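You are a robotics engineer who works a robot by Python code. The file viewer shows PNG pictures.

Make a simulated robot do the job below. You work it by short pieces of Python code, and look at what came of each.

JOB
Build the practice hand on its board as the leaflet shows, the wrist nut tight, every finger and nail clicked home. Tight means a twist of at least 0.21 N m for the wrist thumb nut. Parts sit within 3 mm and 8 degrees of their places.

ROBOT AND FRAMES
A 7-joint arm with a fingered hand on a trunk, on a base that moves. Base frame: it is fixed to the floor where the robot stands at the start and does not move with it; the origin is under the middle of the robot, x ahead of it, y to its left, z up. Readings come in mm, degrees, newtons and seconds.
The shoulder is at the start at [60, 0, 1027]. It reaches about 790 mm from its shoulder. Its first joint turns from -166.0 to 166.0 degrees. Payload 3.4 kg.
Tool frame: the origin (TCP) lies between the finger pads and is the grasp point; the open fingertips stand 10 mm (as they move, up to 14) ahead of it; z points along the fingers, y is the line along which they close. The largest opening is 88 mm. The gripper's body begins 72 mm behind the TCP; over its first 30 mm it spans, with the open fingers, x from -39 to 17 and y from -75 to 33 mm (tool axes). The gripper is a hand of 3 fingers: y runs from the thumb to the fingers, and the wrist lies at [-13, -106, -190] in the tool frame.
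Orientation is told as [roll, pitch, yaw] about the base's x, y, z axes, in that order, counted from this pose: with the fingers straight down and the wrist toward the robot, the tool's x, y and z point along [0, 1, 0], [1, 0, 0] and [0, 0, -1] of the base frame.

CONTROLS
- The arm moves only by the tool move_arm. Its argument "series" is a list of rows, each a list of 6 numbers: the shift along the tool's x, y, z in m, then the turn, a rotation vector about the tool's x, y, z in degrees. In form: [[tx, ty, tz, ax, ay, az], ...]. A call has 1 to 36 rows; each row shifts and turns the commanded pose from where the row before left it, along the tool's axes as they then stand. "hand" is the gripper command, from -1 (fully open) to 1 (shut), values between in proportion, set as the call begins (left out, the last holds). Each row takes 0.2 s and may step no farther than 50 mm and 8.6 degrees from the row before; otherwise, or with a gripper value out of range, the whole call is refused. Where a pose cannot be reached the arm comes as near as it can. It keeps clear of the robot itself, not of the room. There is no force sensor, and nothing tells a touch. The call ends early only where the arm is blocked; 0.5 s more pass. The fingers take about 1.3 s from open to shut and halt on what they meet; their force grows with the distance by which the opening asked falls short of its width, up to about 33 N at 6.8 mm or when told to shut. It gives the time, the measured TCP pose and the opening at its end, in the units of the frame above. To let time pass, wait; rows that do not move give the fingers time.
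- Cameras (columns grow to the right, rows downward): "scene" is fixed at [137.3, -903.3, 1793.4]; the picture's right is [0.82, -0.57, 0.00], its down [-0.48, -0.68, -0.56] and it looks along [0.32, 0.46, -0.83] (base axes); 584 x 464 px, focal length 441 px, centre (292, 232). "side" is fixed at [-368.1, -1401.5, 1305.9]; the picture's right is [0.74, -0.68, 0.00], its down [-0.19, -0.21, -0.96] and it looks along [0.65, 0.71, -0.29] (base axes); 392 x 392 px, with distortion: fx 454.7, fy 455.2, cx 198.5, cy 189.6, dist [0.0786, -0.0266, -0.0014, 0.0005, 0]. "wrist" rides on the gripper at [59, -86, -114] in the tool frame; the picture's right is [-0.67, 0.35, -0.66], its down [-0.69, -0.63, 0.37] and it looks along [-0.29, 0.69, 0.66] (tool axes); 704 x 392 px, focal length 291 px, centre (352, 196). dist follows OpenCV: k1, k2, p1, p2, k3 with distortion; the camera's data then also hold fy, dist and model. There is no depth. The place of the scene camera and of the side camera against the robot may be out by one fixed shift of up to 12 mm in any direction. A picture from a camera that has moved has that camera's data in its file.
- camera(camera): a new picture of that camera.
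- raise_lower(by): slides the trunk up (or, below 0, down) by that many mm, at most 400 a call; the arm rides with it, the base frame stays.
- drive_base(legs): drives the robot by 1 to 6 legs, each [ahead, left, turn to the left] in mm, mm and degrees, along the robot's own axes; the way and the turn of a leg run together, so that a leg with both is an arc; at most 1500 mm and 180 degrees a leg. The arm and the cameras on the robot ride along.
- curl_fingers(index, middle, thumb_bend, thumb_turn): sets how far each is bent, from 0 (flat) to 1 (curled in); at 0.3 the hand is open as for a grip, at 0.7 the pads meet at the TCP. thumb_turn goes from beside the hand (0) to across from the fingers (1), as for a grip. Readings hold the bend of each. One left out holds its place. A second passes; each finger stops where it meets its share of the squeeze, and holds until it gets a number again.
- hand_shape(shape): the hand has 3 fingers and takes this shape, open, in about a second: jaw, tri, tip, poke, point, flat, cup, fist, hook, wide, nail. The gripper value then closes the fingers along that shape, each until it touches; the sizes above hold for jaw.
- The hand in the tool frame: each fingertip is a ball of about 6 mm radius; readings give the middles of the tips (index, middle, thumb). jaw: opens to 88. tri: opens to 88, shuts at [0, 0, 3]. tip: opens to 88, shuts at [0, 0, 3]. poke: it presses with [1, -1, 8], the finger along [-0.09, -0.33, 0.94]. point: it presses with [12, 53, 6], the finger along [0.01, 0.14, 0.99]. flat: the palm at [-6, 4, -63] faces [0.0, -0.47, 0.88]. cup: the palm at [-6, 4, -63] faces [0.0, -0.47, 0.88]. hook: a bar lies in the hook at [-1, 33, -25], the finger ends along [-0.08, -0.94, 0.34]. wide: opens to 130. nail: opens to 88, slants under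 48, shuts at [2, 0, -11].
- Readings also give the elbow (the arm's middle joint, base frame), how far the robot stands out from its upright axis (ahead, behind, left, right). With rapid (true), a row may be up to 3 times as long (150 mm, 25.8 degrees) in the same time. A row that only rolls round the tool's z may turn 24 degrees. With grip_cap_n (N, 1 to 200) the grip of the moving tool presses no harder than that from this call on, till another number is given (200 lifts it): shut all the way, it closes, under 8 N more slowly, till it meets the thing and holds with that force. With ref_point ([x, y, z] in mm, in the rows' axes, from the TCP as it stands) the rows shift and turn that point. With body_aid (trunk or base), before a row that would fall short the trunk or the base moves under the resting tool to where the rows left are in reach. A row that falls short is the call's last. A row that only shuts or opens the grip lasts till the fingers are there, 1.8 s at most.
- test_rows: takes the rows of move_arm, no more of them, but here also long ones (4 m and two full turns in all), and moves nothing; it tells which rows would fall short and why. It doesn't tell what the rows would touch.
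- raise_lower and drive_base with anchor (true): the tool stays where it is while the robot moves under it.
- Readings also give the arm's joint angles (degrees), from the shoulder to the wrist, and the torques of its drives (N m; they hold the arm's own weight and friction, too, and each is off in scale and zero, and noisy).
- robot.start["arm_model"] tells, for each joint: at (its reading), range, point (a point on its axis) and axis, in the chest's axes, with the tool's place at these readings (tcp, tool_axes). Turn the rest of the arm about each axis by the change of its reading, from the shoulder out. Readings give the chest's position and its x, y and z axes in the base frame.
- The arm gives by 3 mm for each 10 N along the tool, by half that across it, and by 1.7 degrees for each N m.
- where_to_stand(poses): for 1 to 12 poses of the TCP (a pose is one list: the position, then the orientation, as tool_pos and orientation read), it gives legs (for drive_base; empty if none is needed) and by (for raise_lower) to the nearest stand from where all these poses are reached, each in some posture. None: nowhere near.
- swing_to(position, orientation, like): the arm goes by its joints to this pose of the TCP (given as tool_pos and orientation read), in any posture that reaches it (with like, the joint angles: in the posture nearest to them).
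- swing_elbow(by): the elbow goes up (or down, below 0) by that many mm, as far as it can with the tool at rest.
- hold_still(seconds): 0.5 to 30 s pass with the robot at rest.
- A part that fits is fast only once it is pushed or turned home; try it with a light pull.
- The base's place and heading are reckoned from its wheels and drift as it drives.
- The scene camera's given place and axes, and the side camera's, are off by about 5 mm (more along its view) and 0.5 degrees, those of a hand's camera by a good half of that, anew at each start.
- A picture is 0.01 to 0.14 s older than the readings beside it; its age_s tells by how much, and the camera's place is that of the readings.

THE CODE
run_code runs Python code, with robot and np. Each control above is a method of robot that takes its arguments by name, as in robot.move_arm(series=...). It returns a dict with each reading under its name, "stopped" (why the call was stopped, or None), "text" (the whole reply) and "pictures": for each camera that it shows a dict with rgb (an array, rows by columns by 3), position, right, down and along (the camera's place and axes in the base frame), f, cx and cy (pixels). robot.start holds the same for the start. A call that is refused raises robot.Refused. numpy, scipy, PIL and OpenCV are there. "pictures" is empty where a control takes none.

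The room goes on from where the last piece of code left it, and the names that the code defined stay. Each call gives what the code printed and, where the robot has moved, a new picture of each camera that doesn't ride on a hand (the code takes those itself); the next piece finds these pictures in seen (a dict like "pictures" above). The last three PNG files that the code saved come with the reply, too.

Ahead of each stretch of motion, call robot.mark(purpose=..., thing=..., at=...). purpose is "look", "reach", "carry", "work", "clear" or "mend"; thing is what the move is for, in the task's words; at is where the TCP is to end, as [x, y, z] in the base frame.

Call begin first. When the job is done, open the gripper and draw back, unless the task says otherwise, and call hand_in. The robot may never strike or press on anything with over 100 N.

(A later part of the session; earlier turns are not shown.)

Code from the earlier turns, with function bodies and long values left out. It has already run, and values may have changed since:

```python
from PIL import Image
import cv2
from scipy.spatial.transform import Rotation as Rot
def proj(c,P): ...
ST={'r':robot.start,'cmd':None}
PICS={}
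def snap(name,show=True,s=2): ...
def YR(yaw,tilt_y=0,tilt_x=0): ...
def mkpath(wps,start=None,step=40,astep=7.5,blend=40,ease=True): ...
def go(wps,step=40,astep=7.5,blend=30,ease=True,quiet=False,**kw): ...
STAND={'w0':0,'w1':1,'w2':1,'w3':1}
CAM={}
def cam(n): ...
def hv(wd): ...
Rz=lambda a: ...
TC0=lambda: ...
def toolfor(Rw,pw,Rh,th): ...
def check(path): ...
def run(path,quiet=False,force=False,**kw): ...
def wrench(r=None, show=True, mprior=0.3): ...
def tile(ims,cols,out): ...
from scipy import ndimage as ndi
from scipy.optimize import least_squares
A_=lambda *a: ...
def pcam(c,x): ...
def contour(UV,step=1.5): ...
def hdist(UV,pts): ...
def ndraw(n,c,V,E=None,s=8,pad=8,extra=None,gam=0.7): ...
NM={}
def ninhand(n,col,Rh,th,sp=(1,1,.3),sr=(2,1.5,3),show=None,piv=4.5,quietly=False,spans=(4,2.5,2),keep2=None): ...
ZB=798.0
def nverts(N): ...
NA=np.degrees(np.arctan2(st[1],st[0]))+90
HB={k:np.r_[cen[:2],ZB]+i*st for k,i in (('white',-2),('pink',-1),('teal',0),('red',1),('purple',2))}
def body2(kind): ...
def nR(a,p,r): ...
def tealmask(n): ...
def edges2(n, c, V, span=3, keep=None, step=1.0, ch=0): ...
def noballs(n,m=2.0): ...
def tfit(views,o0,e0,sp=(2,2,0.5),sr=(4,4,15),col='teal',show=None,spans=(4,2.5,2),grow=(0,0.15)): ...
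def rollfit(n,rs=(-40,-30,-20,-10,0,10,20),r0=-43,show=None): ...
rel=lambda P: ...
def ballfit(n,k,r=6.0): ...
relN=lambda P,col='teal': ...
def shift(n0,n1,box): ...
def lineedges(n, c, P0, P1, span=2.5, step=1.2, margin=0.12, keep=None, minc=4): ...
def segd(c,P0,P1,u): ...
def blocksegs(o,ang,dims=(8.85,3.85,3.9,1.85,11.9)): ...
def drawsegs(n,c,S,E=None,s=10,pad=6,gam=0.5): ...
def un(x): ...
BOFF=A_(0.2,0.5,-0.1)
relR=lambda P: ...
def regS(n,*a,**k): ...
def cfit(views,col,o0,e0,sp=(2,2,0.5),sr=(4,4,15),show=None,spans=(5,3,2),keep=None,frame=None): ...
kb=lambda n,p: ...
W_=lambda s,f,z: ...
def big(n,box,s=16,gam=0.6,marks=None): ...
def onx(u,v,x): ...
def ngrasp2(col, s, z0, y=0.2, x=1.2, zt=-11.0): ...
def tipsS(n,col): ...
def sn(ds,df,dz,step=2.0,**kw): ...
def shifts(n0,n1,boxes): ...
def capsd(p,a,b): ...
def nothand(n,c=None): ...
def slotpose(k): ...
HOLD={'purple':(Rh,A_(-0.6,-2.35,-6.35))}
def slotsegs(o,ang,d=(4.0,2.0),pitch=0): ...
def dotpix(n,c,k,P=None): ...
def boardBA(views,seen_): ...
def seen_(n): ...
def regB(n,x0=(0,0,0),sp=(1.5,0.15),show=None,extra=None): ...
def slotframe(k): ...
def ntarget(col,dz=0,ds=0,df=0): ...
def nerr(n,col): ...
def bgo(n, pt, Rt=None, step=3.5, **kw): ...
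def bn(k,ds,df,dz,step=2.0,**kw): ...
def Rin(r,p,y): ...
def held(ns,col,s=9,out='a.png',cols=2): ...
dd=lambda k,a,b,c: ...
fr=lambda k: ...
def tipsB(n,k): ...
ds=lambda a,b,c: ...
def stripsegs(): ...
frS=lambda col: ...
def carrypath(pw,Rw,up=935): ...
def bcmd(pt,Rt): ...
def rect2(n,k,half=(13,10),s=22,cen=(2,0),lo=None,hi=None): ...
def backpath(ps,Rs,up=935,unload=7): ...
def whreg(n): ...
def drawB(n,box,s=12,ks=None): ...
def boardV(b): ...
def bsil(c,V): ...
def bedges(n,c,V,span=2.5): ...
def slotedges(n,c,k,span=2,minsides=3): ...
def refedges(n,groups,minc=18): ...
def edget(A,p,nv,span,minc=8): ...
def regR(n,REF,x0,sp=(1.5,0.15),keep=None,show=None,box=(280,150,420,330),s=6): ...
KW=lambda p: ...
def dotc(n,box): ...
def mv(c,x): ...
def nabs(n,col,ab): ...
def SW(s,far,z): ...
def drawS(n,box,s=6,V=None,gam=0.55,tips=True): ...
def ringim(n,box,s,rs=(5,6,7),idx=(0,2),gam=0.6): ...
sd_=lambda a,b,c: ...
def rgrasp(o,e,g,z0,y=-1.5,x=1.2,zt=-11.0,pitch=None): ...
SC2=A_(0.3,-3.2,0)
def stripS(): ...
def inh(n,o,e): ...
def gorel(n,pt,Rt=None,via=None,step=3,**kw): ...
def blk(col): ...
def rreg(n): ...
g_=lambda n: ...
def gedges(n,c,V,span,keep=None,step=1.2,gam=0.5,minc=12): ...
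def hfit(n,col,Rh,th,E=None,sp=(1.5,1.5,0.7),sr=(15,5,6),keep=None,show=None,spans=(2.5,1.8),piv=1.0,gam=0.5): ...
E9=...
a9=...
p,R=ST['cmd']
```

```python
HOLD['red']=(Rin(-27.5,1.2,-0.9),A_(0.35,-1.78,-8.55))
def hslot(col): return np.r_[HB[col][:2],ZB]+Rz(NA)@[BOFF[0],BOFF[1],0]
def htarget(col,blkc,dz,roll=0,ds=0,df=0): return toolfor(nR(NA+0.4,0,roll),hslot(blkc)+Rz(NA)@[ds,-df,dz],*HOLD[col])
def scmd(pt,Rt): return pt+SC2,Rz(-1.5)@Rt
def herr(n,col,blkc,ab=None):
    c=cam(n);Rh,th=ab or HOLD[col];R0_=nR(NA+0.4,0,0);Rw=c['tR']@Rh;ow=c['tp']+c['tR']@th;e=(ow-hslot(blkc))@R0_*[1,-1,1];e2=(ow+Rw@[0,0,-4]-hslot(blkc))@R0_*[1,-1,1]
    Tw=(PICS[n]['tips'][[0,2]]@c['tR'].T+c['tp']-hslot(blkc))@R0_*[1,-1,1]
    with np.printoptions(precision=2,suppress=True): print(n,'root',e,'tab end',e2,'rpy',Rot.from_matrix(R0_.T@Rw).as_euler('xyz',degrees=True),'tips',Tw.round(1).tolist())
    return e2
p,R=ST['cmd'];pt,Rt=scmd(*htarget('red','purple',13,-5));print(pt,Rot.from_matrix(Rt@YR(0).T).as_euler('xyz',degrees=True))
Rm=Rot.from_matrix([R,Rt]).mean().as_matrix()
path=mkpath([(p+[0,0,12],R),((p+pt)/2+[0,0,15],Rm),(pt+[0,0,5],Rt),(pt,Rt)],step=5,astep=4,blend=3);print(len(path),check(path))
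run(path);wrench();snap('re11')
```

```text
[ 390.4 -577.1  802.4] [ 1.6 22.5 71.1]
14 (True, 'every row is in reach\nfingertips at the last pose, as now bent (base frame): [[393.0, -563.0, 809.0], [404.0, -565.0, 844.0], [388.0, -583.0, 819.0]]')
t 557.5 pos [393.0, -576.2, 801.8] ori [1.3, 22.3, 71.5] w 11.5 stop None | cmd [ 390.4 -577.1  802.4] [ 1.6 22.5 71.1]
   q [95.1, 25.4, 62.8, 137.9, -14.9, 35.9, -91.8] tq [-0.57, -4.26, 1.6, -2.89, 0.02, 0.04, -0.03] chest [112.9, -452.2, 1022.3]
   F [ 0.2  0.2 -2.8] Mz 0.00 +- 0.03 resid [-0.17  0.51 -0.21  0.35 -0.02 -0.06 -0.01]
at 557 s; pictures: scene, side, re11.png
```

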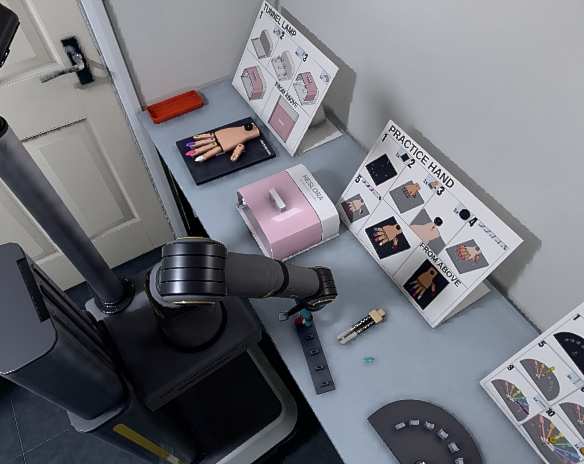

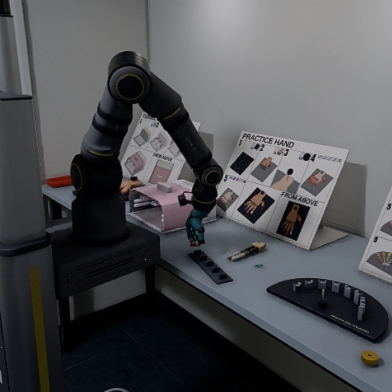

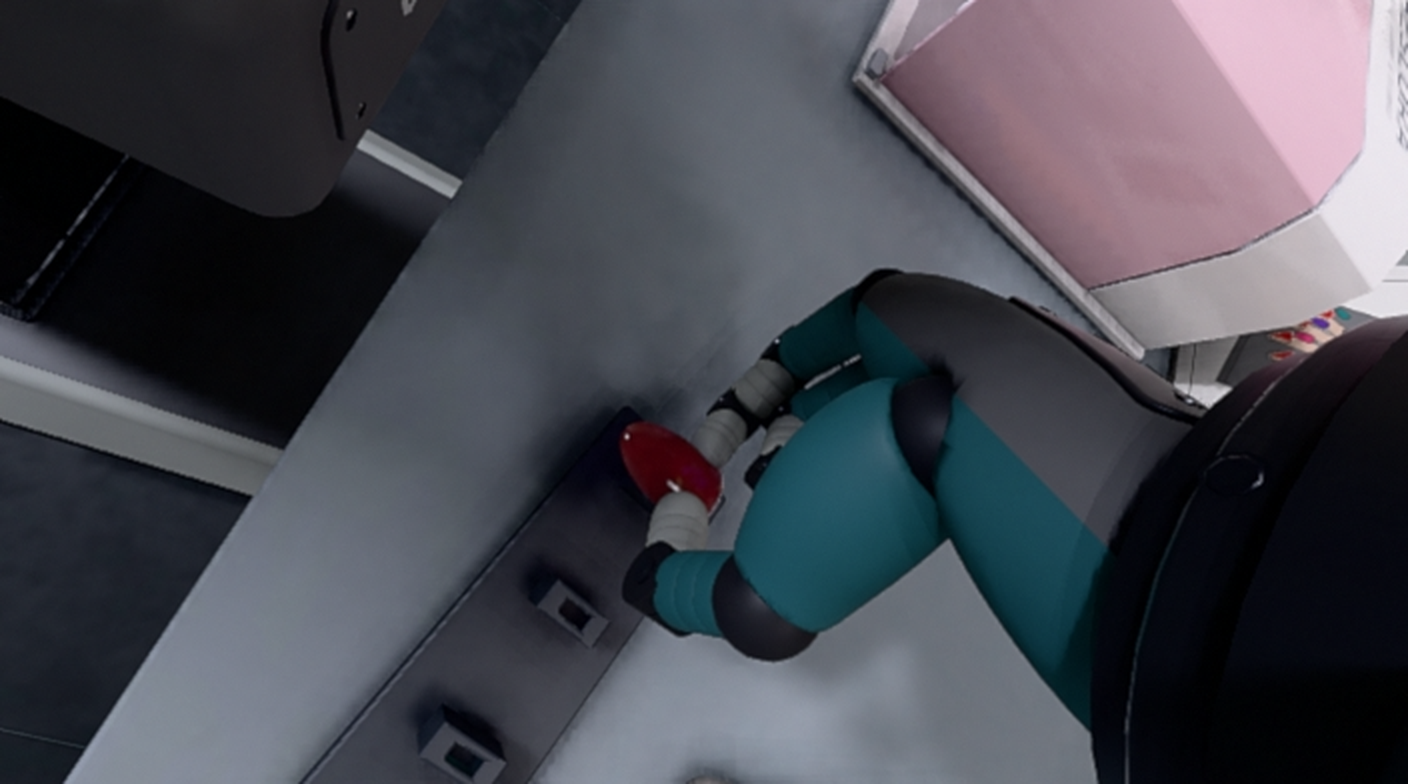

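```python
def sreg(n,x0=(-1.2,2.8,0),blocks=('red','teal'),rot=(0.3,-0.1,1.1),sp=(1.5,0.35)):
    STAND[n]=STAND['rd0'];CAM.pop(n,None);c0_=cam(n);xp=np.r_[x0,rot];x=xp.copy();kb=noballs(n,1.5);S=[s for k in blocks for s in blk(k)]
    for span in (4,2.5,1.8):
        c=pcam(c0_,x);EB=[(i,u) for i,(a,b) in enumerate(S) for u in lineedges(n,c,a,b,span=span,keep=kb)]
        def g(x):
            c=pcam(c0_,x);return np.r_[[segd(c,*S[i],u)/0.35 for i,u in EB],(x-xp)[:3]/sp[0],(x-xp)[3:]/sp[1]]
        s=least_squares(g,x,loss='soft_l1');x=s.x
    c=CAM[n]=pcam(c0_,x);sd=np.sqrt(np.diag(np.linalg.inv(s.jac.T@s.jac)))
    with np.printoptions(precision=2,suppress=True): print(n,'sreg',x,'sd',sd[:3],'tp',c['tp'],len(EB),'med %.2f'%np.median(np.abs(s.fun[:len(EB)])*0.35))
    return x
x11=sreg('re11');a11=hfit('re11','red',*HOLD['red'],sr=(5,3,3),sp=(1,1,0.4),show='wb.png');herr('re11','red','purple');herr('re11','red','purple',a11)
c=cam('re11');drawS('re11',(195,190,375,392),5,nverts(NM['red'][0])@(c['tR']@a11[0]).T+c['tp']+c['tR']@a11[1],gam=0.5).save('wa.png')
```

```text
re11 sreg [-1.42  2.71  1.65  0.41 -0.13  0.91] sd [0.21 0.1  0.46] tp [ 390.35 -571.76  804.33] 36 med 0.13
re11 N 103 rms 0.21 origin [ 1.21 -1.77 -8.28] rpy [-22.2   -2.81   3.07] sd [0.14 0.11 0.4  1.39 0.77 0.57]
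re11 root [ 0.49  2.03 14.93] tab end [ 0.47  2.42 10.95] rpy [-5.59  0.24 -0.39] tips [[3.9, 12.6, 13.3], [1.0, -8.3, 22.4]]
re11 root [ 1.36  1.94 14.69] tab end [ 1.71  1.95 10.71] rpy [-0.33 -4.96  1.81] tips [[3.9, 12.6, 13.3], [1.0, -8.3, 22.4]]
at 557 s; pictures: wb.png, wa.png
```

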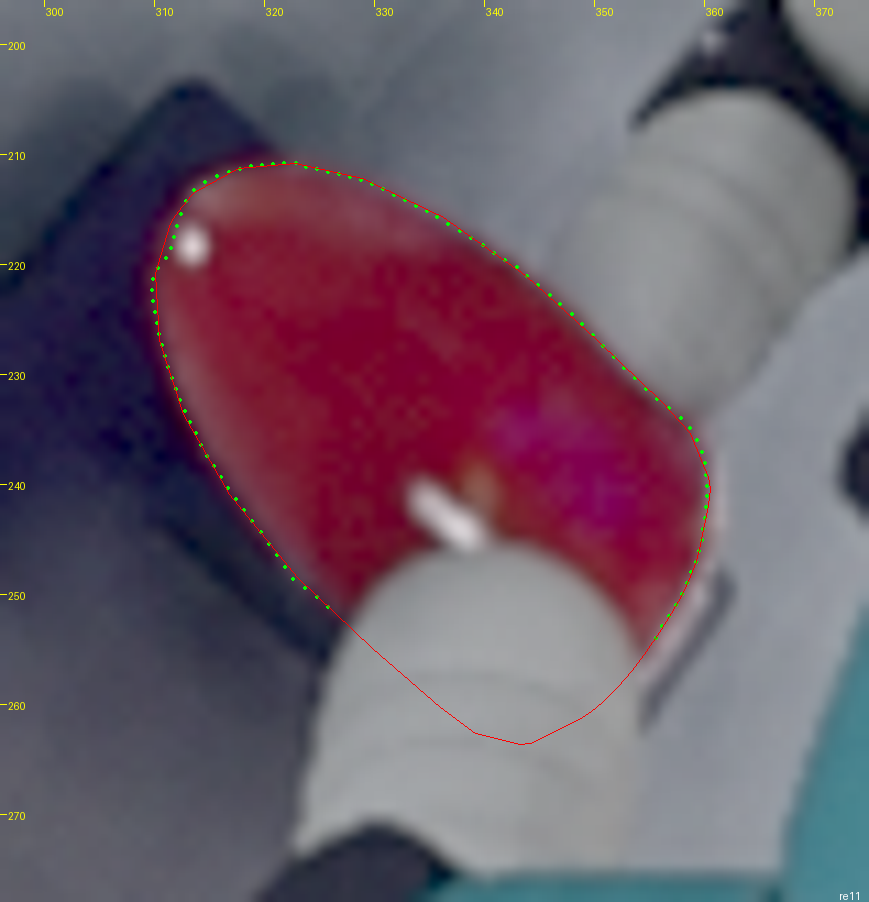

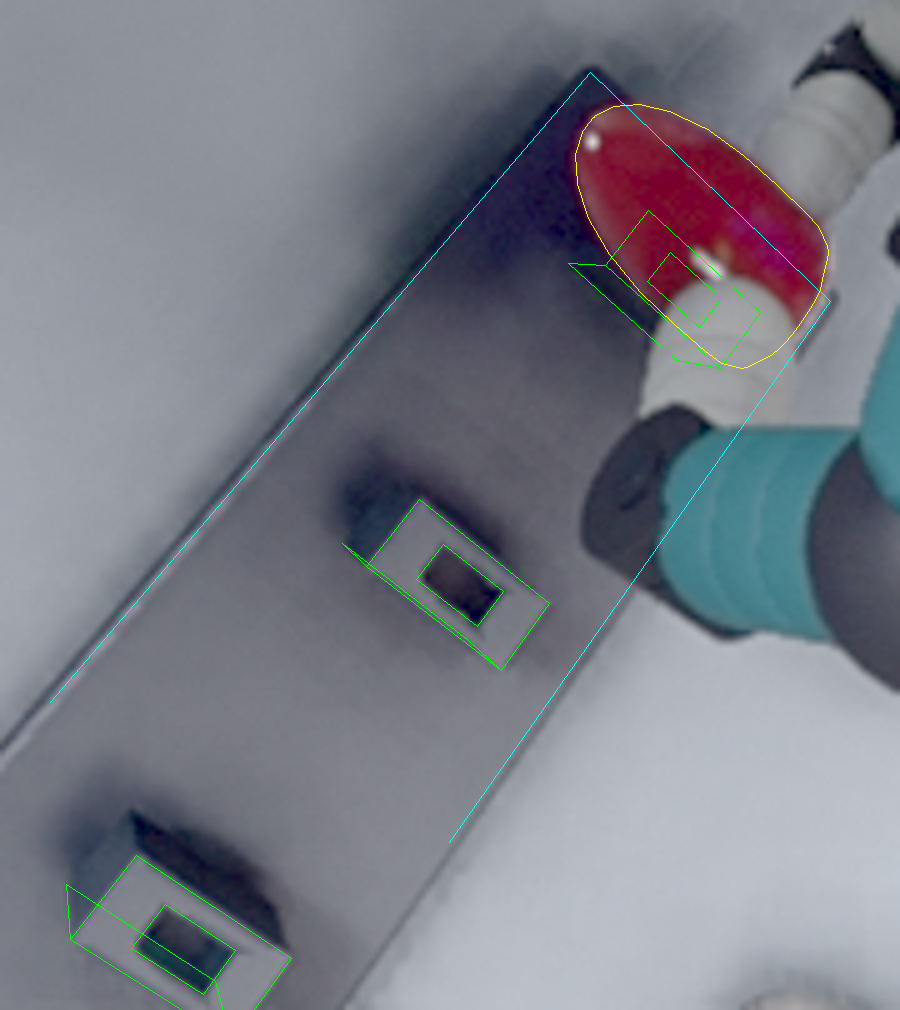

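```python
sn(-0.2,-1.8,-8.8,step=3);wrench();snap('re12',show=False);x12=sreg('re12',x0=x11[:3]);herr('re12','red','purple');shifts('re11','re12',{'nail':(312,214,335,245)})
c=cam('re12');drawS('re12',(195,180,385,392),5,nverts(NM['red'][0])@(c['tR']@HOLD['red'][0]).T+c['tp']+c['tR']@HOLD['red'][1],gam=0.5).save('wa.png')
```

```text
t 558.6 pos [391.7, -576.5, 793.1] ori [1.3, 22.5, 71.5] w 11.5 stop None | cmd [ 390.  -578.9  793.6] [ 1.6 22.5 71.1]
   q [92.7, 27.1, 59.8, 137.7, -17.0, 34.4, -90.9] tq [-0.67, -4.65, 1.64, -2.82, 0.02, 0.04, 0.0] chest [112.9, -452.2, 1022.3]
   F [ 0.2  0.2 -2.6] Mz -0.02 +- 0.03 resid [-0.27  0.46 -0.23  0.27 -0.02 -0.06  0.02]
re12 sreg [-0.85  2.29  1.13  0.37 -0.1   0.92] sd [0.19 0.1  0.41] tp [ 390.08 -573.44  794.88] 34 med 0.16
re12 root [0.22 0.37 5.48] tab end [0.2  0.75 1.5 ] rpy [-5.45  0.25 -0.37] tips [[3.6, 11.0, 3.8], [0.7, -9.9, 12.9]]
re11 re12 {'nail': (array([0.1, 0.1]), 0.968)}
at 559 s; pictures: scene, side, wa.png
```

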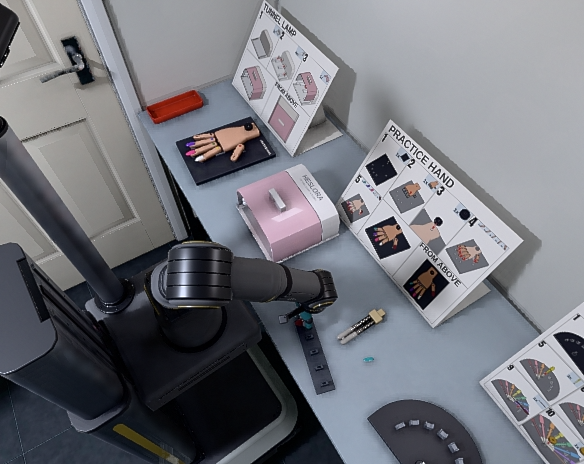

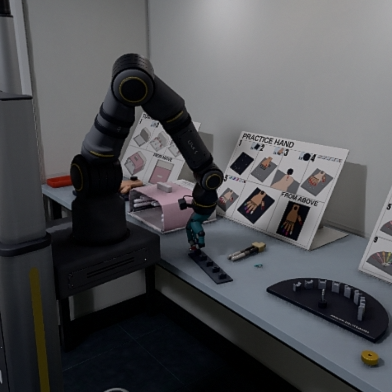

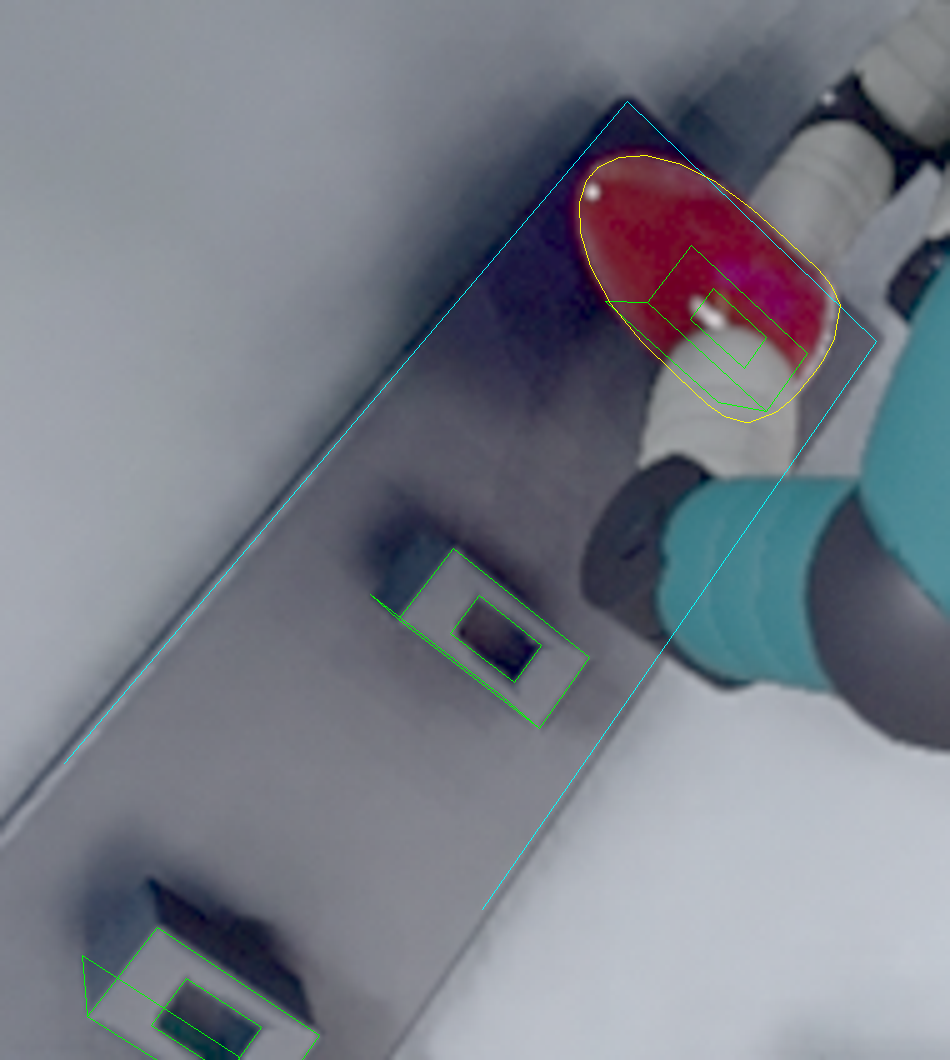

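```python
p,R=ST['cmd'];go([(p+sd_(0,-0.4,-0.8),R),(p+sd_(0,-0.4,-3.4),R)],step=1.5,blend=0.7);wrench();snap('re13',show=False);x13=sreg('re13',x0=x12[:3]);herr('re13','red','purple');shifts('re12','re13',{'nail':(312,214,335,245),'thumb':(326,246,352,270)})
c=cam('re13');drawS('re13',(195,180,385,392),5,nverts(NM['red'][0])@(c['tR']@HOLD['red'][0]).T+c['tp']+c['tR']@HOLD['red'][1],gam=0.5).save('wa.png')
```

```text
t 560.0 pos [390.8, -578.2, 790.5] ori [1.2, 22.5, 71.6] w 6.1 stop None | cmd [ 389.9 -579.3  790.2] [ 1.6 22.5 71.1]
   q [91.9, 27.7, 58.7, 137.6, -17.8, 33.8, -90.6] tq [-0.57, -4.59, 1.52, -2.91, 0.01, 0.07, -0.03] chest [112.9, -452.2, 1022.3]
   F [ 0.1  0.  -2.5] Mz 0.00 +- 0.03 resid [-0.17  0.64 -0.37  0.13 -0.03 -0.02 -0.01]
re13 sreg [-1.15  3.42  0.48  0.27 -0.13  0.76] sd [0.2  0.1  0.41] tp [ 389.8  -573.87  791.2 ] 31 med 0.13
re13 root [ 0.37 -0.11  1.79] tab end [ 0.34  0.26 -2.19] rpy [-5.34  0.38 -0.37] tips [[3.0, 8.7, -0.8], [1.8, -8.0, 8.8]]
re12 re13 {'nail': (array([ 1.4, -0.9]), 0.385), 'thumb': (array([ 1. , -3.3]), 0.963)}
at 560 s; pictures: scene, side, wa.png
```

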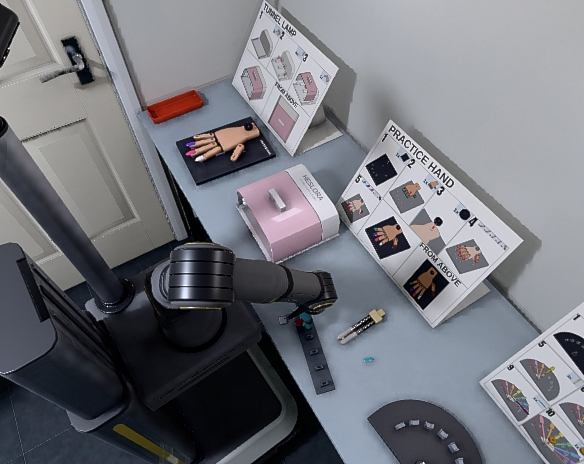

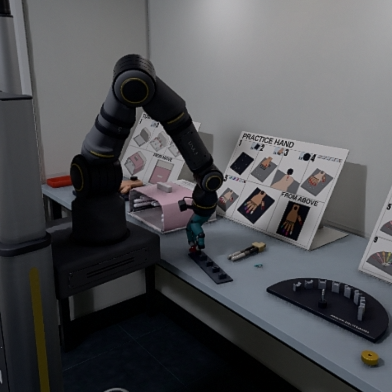

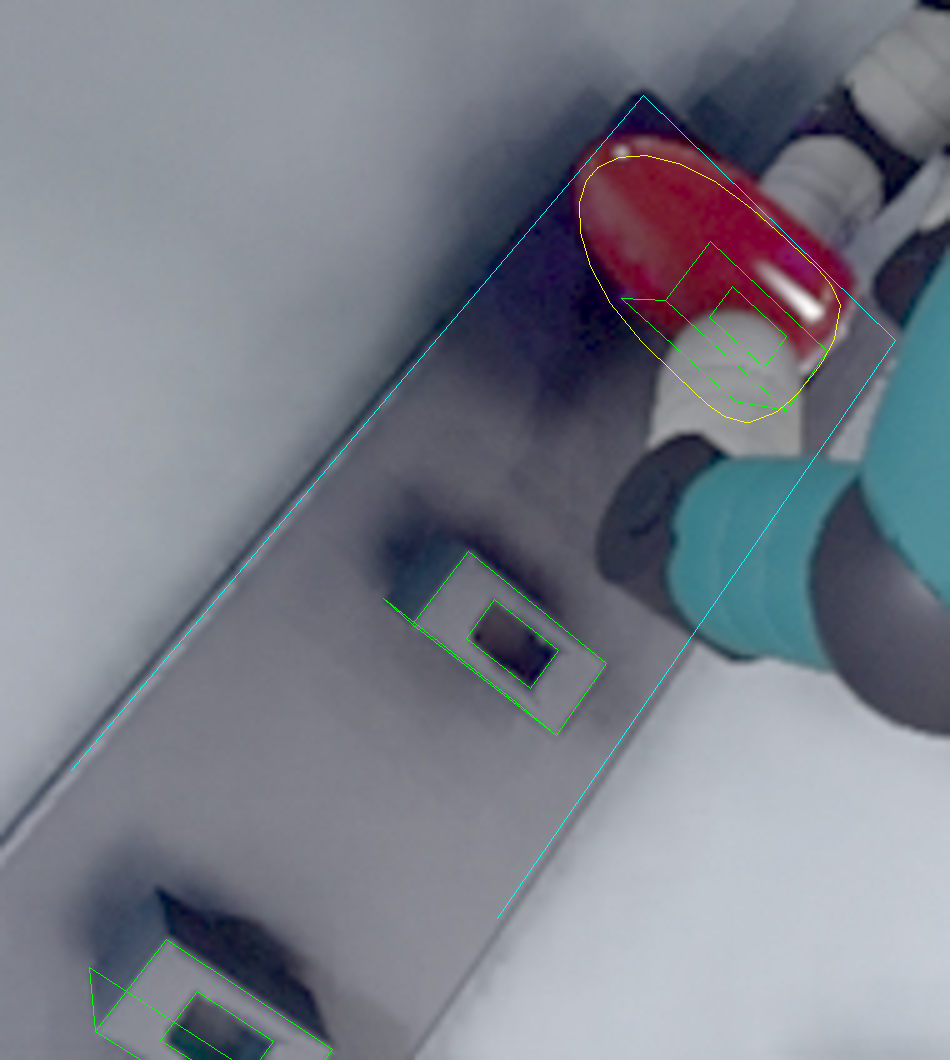

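```python
print(PICS['re13']['tips'])
for r0,o0 in ((-55,(0.3,0,-11)),(-30,(0.3,1,-10)),(-75,(0.3,-1,-11))):
    a13=hfit('re13','red',Rin(r0,0,0),A_(*o0),sr=(20,6,6),sp=(2,2,1.5),spans=(5,4,2.5,1.8),show='wa.png' if r0==-55 else None);herr('re13','red','purple',a13)
g_=lambda n:Image.fromarray((255*(PICS[n]['rgb'][190:290,295:385]/255.)**0.6).astype(np.uint8)).resize((720,800),Image.BICUBIC)
tile([g_('re12'),g_('re13')],2,'wb.png')
```

```text
[[  2.9   7.4  -9.4]
 [ -7.8  -2.5 -40. ]
 [  1.9 -11.7 -12. ]]
re13 N 103 rms 0.27 origin [  2.24  -0.78 -10.47] rpy [-50.47  -0.14   1.92] sd [0.42 0.23 0.97 2.85 2.09 0.97]
re13 root [2.23 1.54 3.22] tab end [ 2.41  3.44 -0.29] rpy [-28.36  -1.92   1.74] tips [[3.0, 8.7, -0.8], [1.8, -8.0, 8.8]]
re13 N 102 rms 0.28 origin [ 1.87 -0.25 -9.88] rpy [-48.22   1.51   1.03] sd [0.42 0.23 0.97 3.26 2.53 0.55]
re13 root [1.88 1.81 2.48] tab end [ 1.93  3.57 -1.12] rpy [-26.1   -0.06   1.54] tips [[3.0, 8.7, -0.8], [1.8, -8.0, 8.8]]
re13 N 103 rms 0.33 origin [  2.25  -0.91 -10.6 ] rpy [-50.09  -0.06   1.79] sd [0.45 0.57 0.88 3.08 2.06 1.38]
re13 root [2.24 1.47 3.4 ] tab end [ 2.4   3.34 -0.13] rpy [-27.98  -1.8    1.64] tips [[3.0, 8.7, -0.8], [1.8, -8.0, 8.8]]
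at 560 s; pictures: wa.png, wb.png
```

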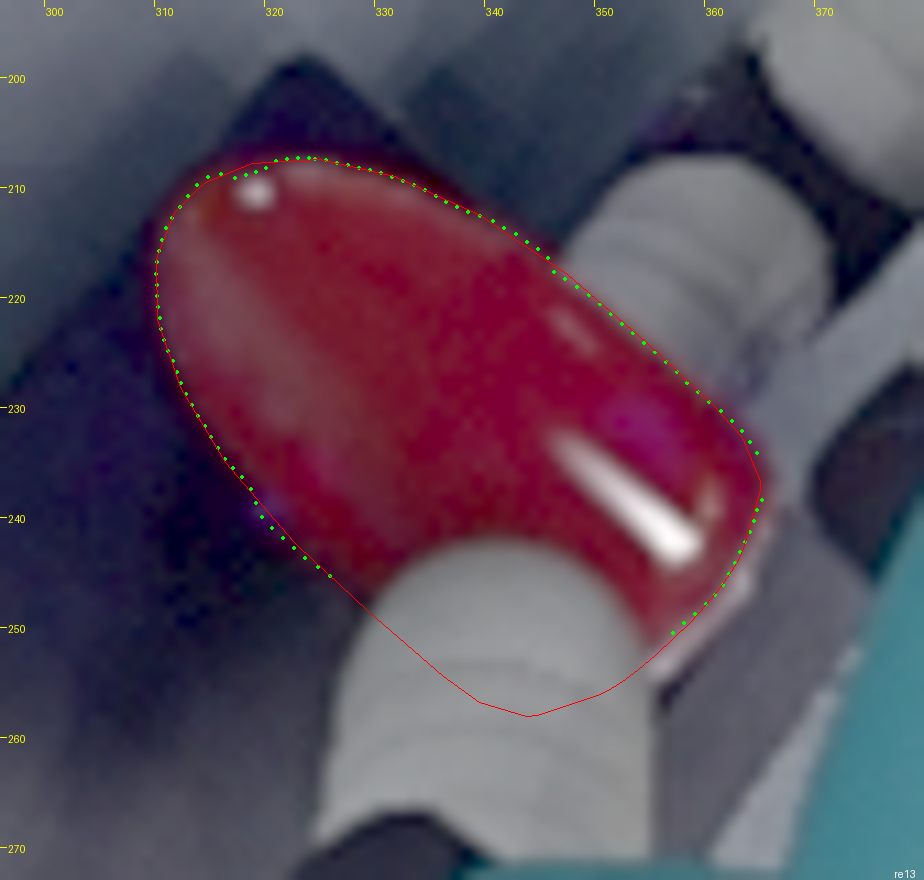

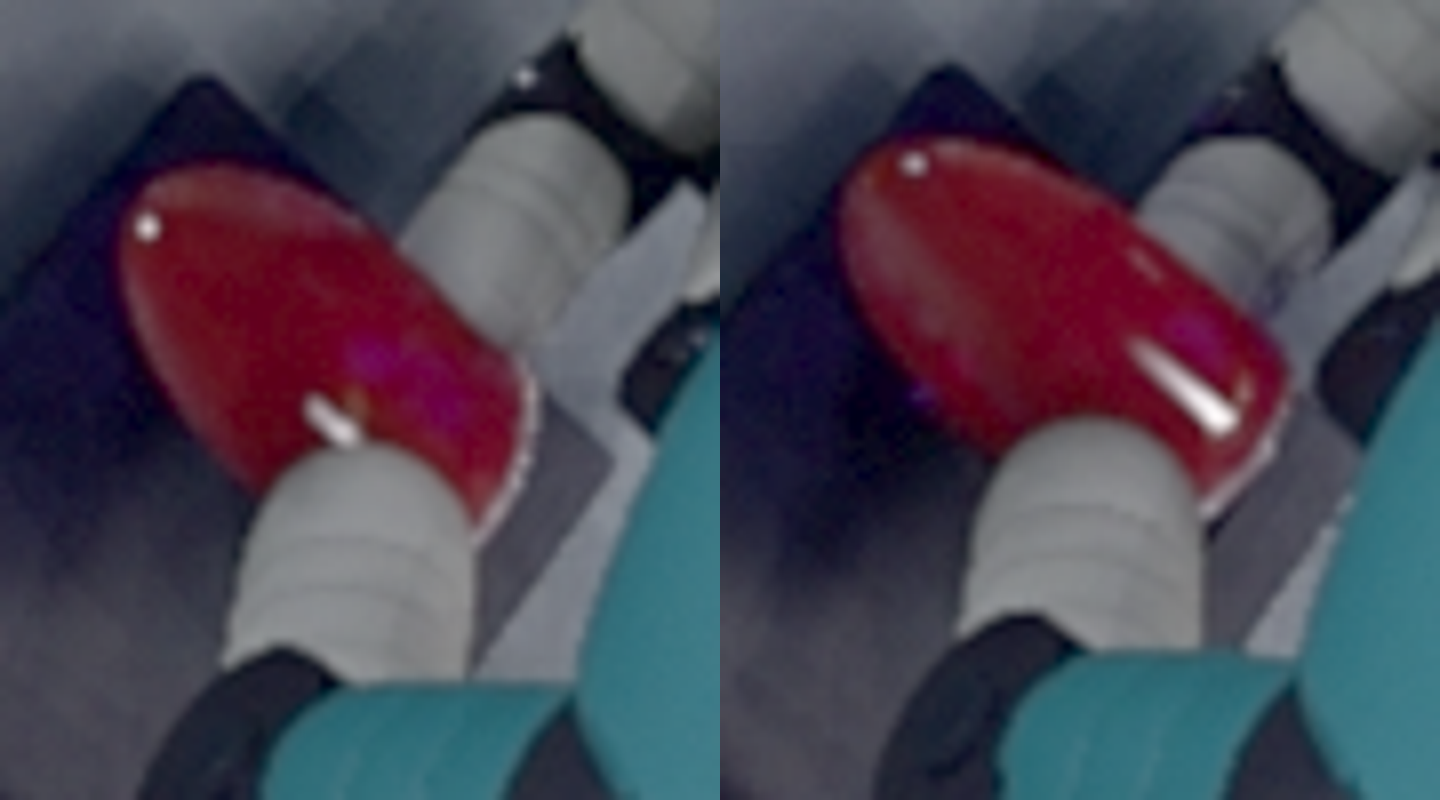

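```python
p,R=ST['cmd'];go([(p+sd_(0,0.4,2),R),(p+sd_(0,0.4,5),R)],step=1.6,blend=0.8);wrench();snap('re14',show=False);print(PICS['re14']['tips']);x14=sreg('re14',x0=x12[:3])
a14=hfit('re14','red',Rin(-52,0,1),A_(2.0,-0.8,-10.3),sr=(20,6,6),sp=(2,2,1.5),spans=(5,4,2.5,1.8),show='wa.png');herr('re14','red','purple',a14)
```

```text
t 561.3 pos [392.1, -576.2, 795.9] ori [1.4, 22.4, 71.5] w 4.4 stop None | cmd [ 390.  -578.9  795.2] [ 1.6 22.5 71.1]
   q [93.0, 26.9, 60.2, 137.6, -16.7, 34.7, -91.1] tq [0.05, -5.37, 2.11, -3.18, 0.17, 0.19, -0.07] chest [112.9, -452.2, 1022.3]
   F [-0.3  0.2  2.4] Mz 0.05 +- 0.03 resid [ 0.45 -0.32  0.23 -0.06  0.13  0.1  -0.05]
[[  3.7   7.2 -10.6]
 [ -7.   -3.1 -43.8]
 [  1.9 -11.7 -12. ]]
re14 sreg [-1.19  2.31  0.07  0.44 -0.13  0.83] sd [0.19 0.1  0.42] tp [ 390.9  -573.17  795.75] 34 med 0.13
re14 N 105 rms 0.29 origin [  2.57  -0.34 -10.08] rpy [-51.03  -0.03   5.97] sd [0.45 0.2  1.   2.58 1.97 0.97]
re14 root [1.73 2.79 7.28] tab end [2.13 4.72 3.8 ] rpy [-29.26  -3.46   5.47] tips [[2.9, 10.0, 5.0], [0.9, -7.0, 13.3]]
at 561 s; pictures: scene, side, wa.png
```

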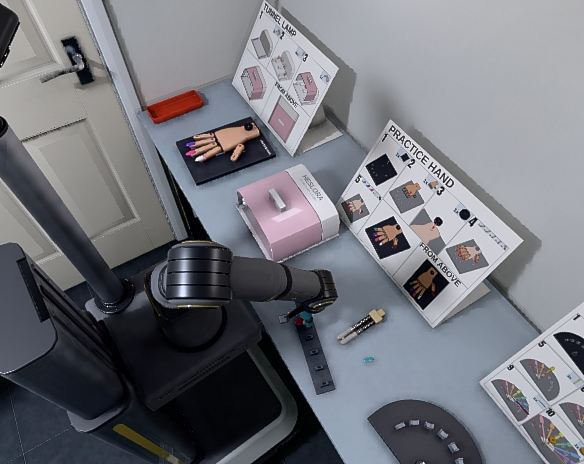

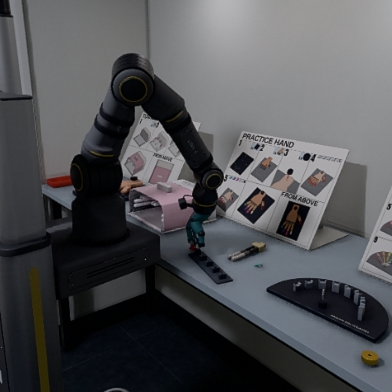

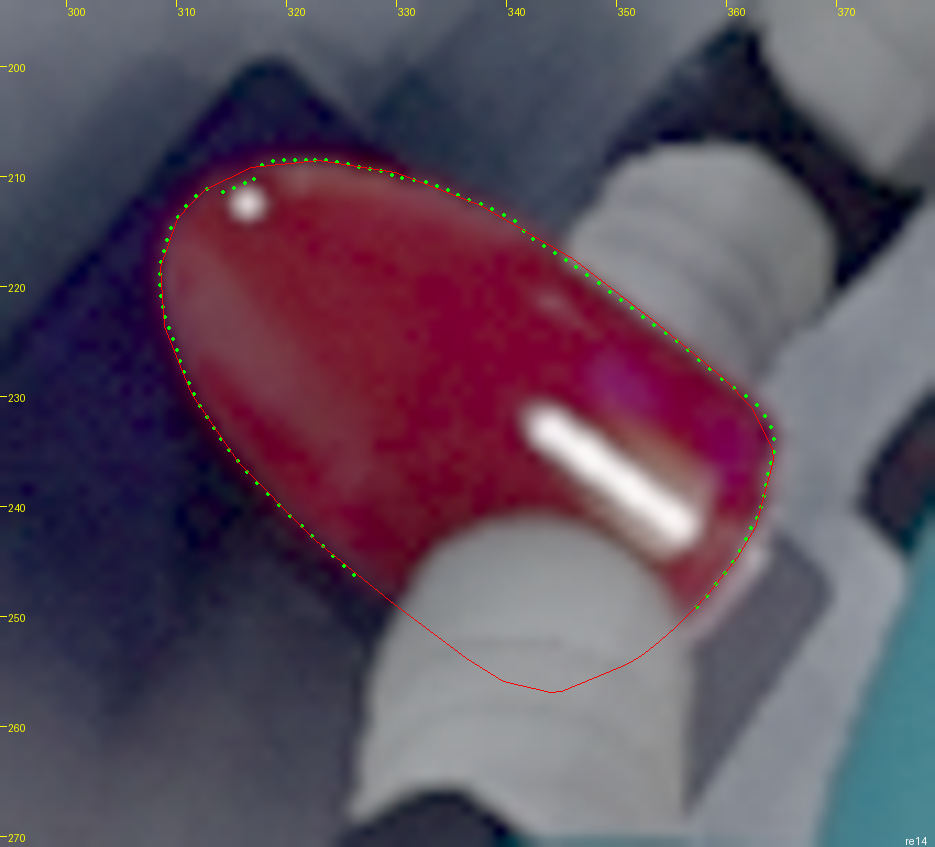

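```python
HOLD['red']=a14;p,R=ST['cmd'];Rt=YR(70.5);pt=A_(437,-521,794.5)-Rt@a14[1]+SC2
robot.mark(purpose='mend',thing='set the red nail down to regrip it',at=[float(v) for v in (pt-[0,0,5]).round(0)])
path=mkpath([(p+[3,6,5],R),(pt+[-8,-10,12],Rt),(pt+[0,0,5],Rt),(pt,Rt)],step=10,astep=4,blend=5);print(len(path),check(path))
run(path);wrench();snap('re15');x15=sreg('re15',x0=x12[:3],blocks=('purple','red'))
a15=hfit('re15','red',*a14,sr=(20,6,6),sp=(2,2,1.0),spans=(4,2.5,1.8),show='wa.png')
```

```text
10 (True, 'every row is in reach\nfingertips at the last pose, as now bent (base frame): [[441.0, -515.0, 794.0], [447.0, -528.0, 828.0], [436.0, -533.0, 796.0]]')
t 563.8 pos [441.8, -522.6, 785.9] ori [-0.2, -0.2, 70.8] w 4.2 stop None | cmd [ 439.8 -524.7  784.4] [ 0.   0.  70.5]
   q [94.5, 48.0, 61.3, 130.6, -10.0, 36.1, -100.5] tq [-0.18, -6.37, 3.44, -1.83, 0.21, 0.08, -0.02] chest [112.9, -452.3, 1022.3]
   F [ 0.   0.3 -0.8] Mz -0.02 +- 0.06 resid [ 0.22  0.03 -0.06  0.36  0.02 -0.06 -0.01]
re15 sreg [-1.85  2.14  0.89  0.13 -0.05  1.01] sd [0.37 0.31 0.73] tp [ 439.24 -519.93  786.3 ] 13 med 0.21
re15 N 104 rms 0.25 origin [ 2.07  0.81 -9.04] rpy [-56.87  -0.39   8.93] sd [0.57 0.25 1.1  1.92 1.8  0.99]
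at 564 s; pictures: scene, side, re15.png, wa.png
```

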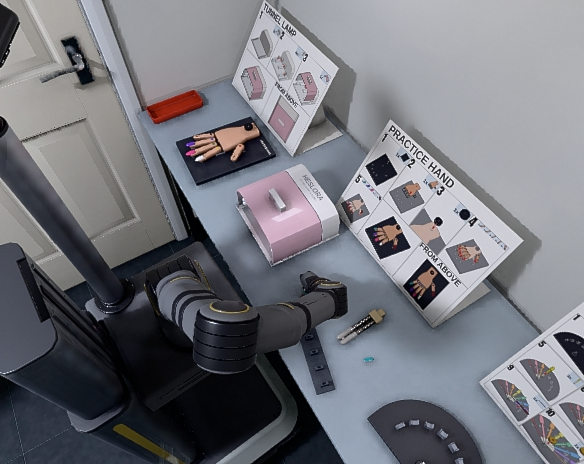

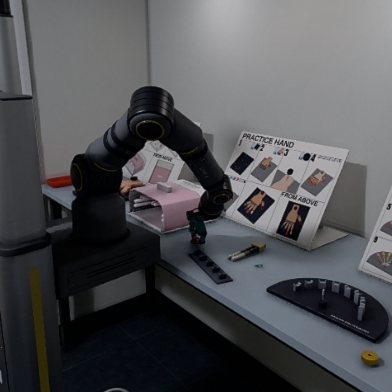

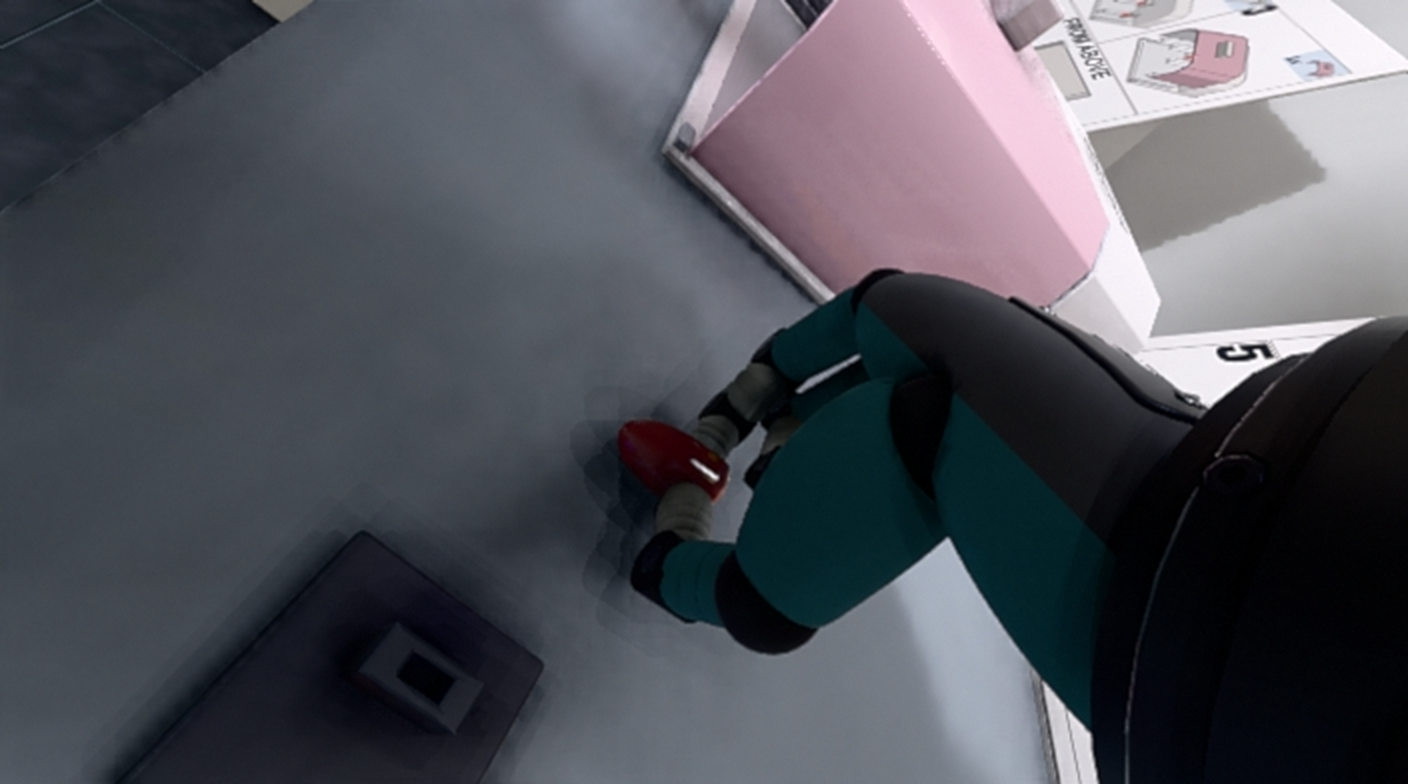

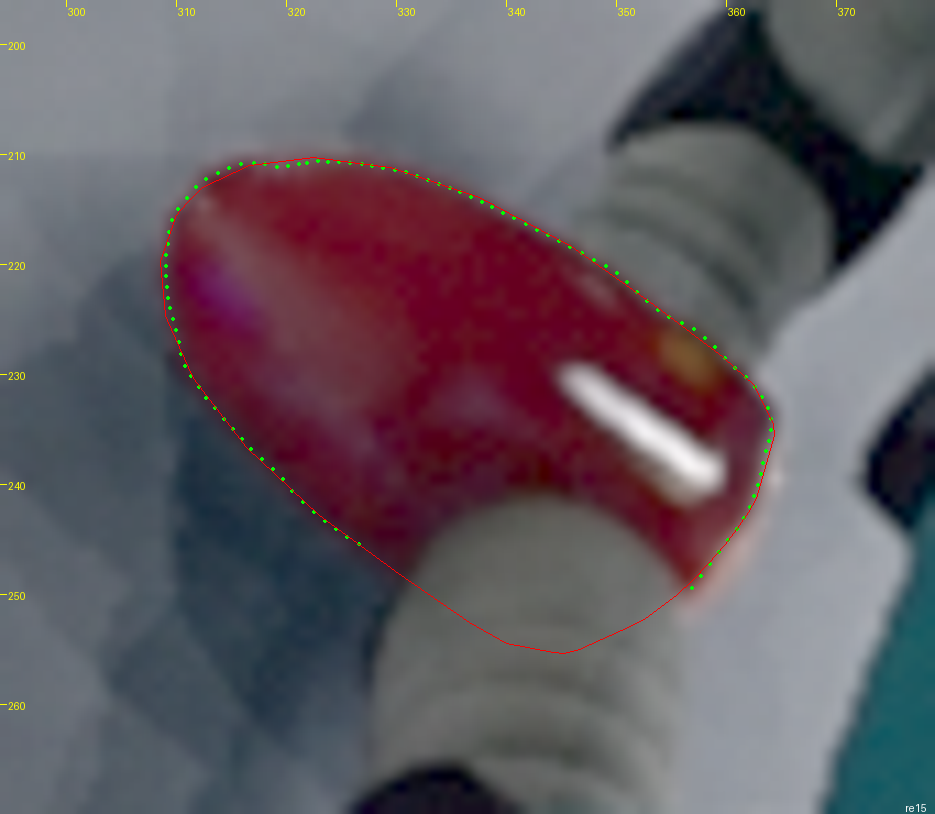

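```python
sn(0,0,-5.0,step=2.5);wrench();snap('re16',show=False);x16=sreg('re16',x0=x15[:3],blocks=('purple',));shifts('re15','re16',{'nail':(312,214,335,240)})
sn(0,0,-1.5,step=1.5);wrench();snap('re17',show=False);x17=sreg('re17',x0=x15[:3],blocks=('purple',));shifts('re16','re17',{'nail':(312,214,335,240)});print(PICS['re17']['tips'])
a17=hfit('re17','red',*a15,sr=(10,6,6),sp=(2,2,0.7),spans=(4,2.5,1.8),show='wa.png')
```

```text
t 564.7 pos [440.3, -523.0, 778.5] ori [-0.2, -0.2, 70.8] w 4.8 stop None | cmd [ 439.8 -524.7  779.4] [ 0.   0.  70.5]
   q [93.7, 48.9, 60.0, 130.3, -10.6, 35.5, -100.7] tq [-0.66, -6.2, 3.39, -1.75, 0.21, 0.08, 0.0] chest [112.9, -452.3, 1022.3]
   F [ 0.5  1.  -1.8] Mz -0.02 +- 0.06 resid [-0.26  0.33 -0.13  0.34  0.03 -0.06  0.01]
re16 sreg [-1.94  1.72  1.04 -0.2   0.08  1.26] sd [0.42 0.37 0.86] tp [ 438.9  -521.04  780.02] 14 med 0.41
re15 re16 {'nail': (array([ 0.6, -0.3]), 0.934)}
t 565.3 pos [441.3, -522.5, 777.0] ori [-0.2, -0.2, 70.8] w 5.2 stop None | cmd [ 439.8 -524.7  777.9] [ 0.   0.  70.5]
   q [93.5, 49.2, 59.6, 130.3, -10.9, 35.1, -100.8] tq [-0.7, -6.09, 3.3, -1.63, 0.22, 0.1, 0.02] chest [112.9, -452.3, 1022.3]
   F [ 0.4  1.2 -2.2] Mz -0.04 +- 0.06 resid [-0.3   0.48 -0.22  0.43  0.04 -0.04  0.03]
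re17 sreg [-2.85  1.33  1.3  -0.19 -0.06  1.17] sd [0.43 0.38 0.91] tp [ 438.28 -520.63  777.87] 12 med 0.41
re16 re17 {'nail': (array([ 4.2, -2.3]), 0.963)}
[[  3.1   6.4 -10.7]
 [ -7.   -3.1 -43.8]
 [  2.6 -11.  -10.6]]
re17 N 102 rms 0.54 origin [ 2.57  0.72 -8.95] rpy [-60.73  -3.49   2.45] sd [0.37 0.23 0.63 1.53 1.38 0.73]
at 565 s; pictures: scene, side, wa.png
```

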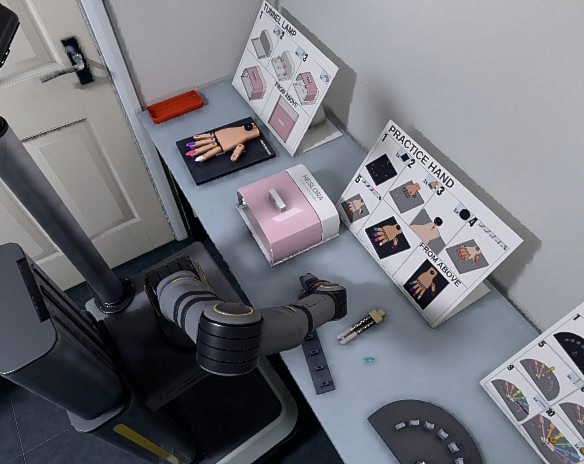

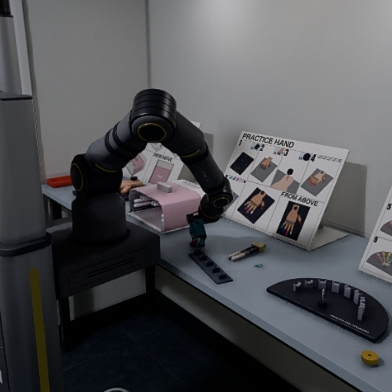

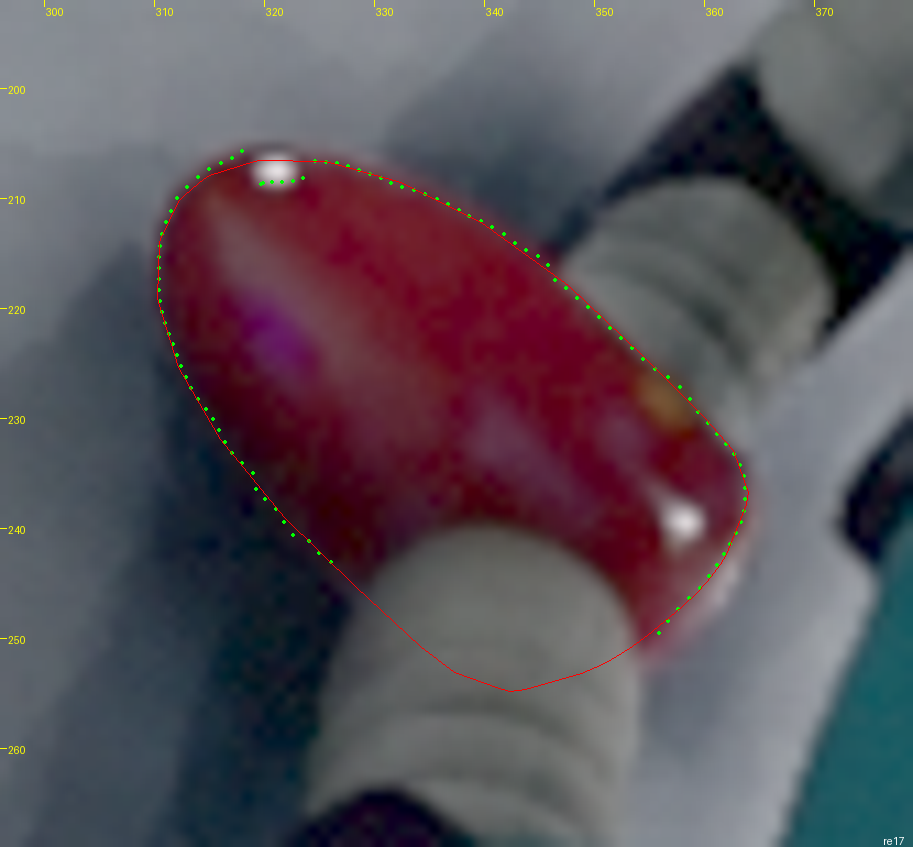

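```python
p,R=ST['cmd'];run([(p+sd_(0,1.0,0.3),R),(p+sd_(0,2.2,0.6),R),(p+sd_(0,3.3,0.9),R),(p+sd_(0,4.0,1.0),R),(p+sd_(0,4.0,1.0),R)],hand=hv(26));wrench();snap('re18',show=False);print(PICS['re18']['tips'])
x18=sreg('re18',x0=x15[:3],blocks=('purple',))
Image.fromarray((255*(PICS['re18']['rgb'][180:300,285:395]/255.)**0.55).astype(np.uint8)).resize((990,1080),Image.BICUBIC).save('wa.png')
```

```text
t 566.6 pos [442.8, -517.0, 778.5] ori [-0.2, -0.2, 70.8] w 25.8 stop None | cmd [ 441.1 -521.   778.9] [ 0.   0.  70.5]
   q [93.0, 48.8, 60.1, 130.6, -10.5, 34.8, -100.2] tq [-0.23, -6.53, 3.47, -2.03, 0.22, 0.17, -0.03] chest [112.9, -452.3, 1022.3]
   F [-0.2 -0.1  0.4] Mz 0.01 +- 0.06 resid [ 0.17 -0.03 -0.04  0.06  0.04  0.03 -0.02]
[[  2.1  19.2 -11.2]
 [ -7.3  -2.9 -39.9]
 [  1.6 -19.9 -10.7]]
re18 sreg [-1.59  0.2  -5.65 -6.5   0.41  0.77] sd [0.62 0.48 1.07] tp [ 441.48 -517.22  773.28] 19 med 0.58
at 567 s; pictures: scene, side, wa.png
```

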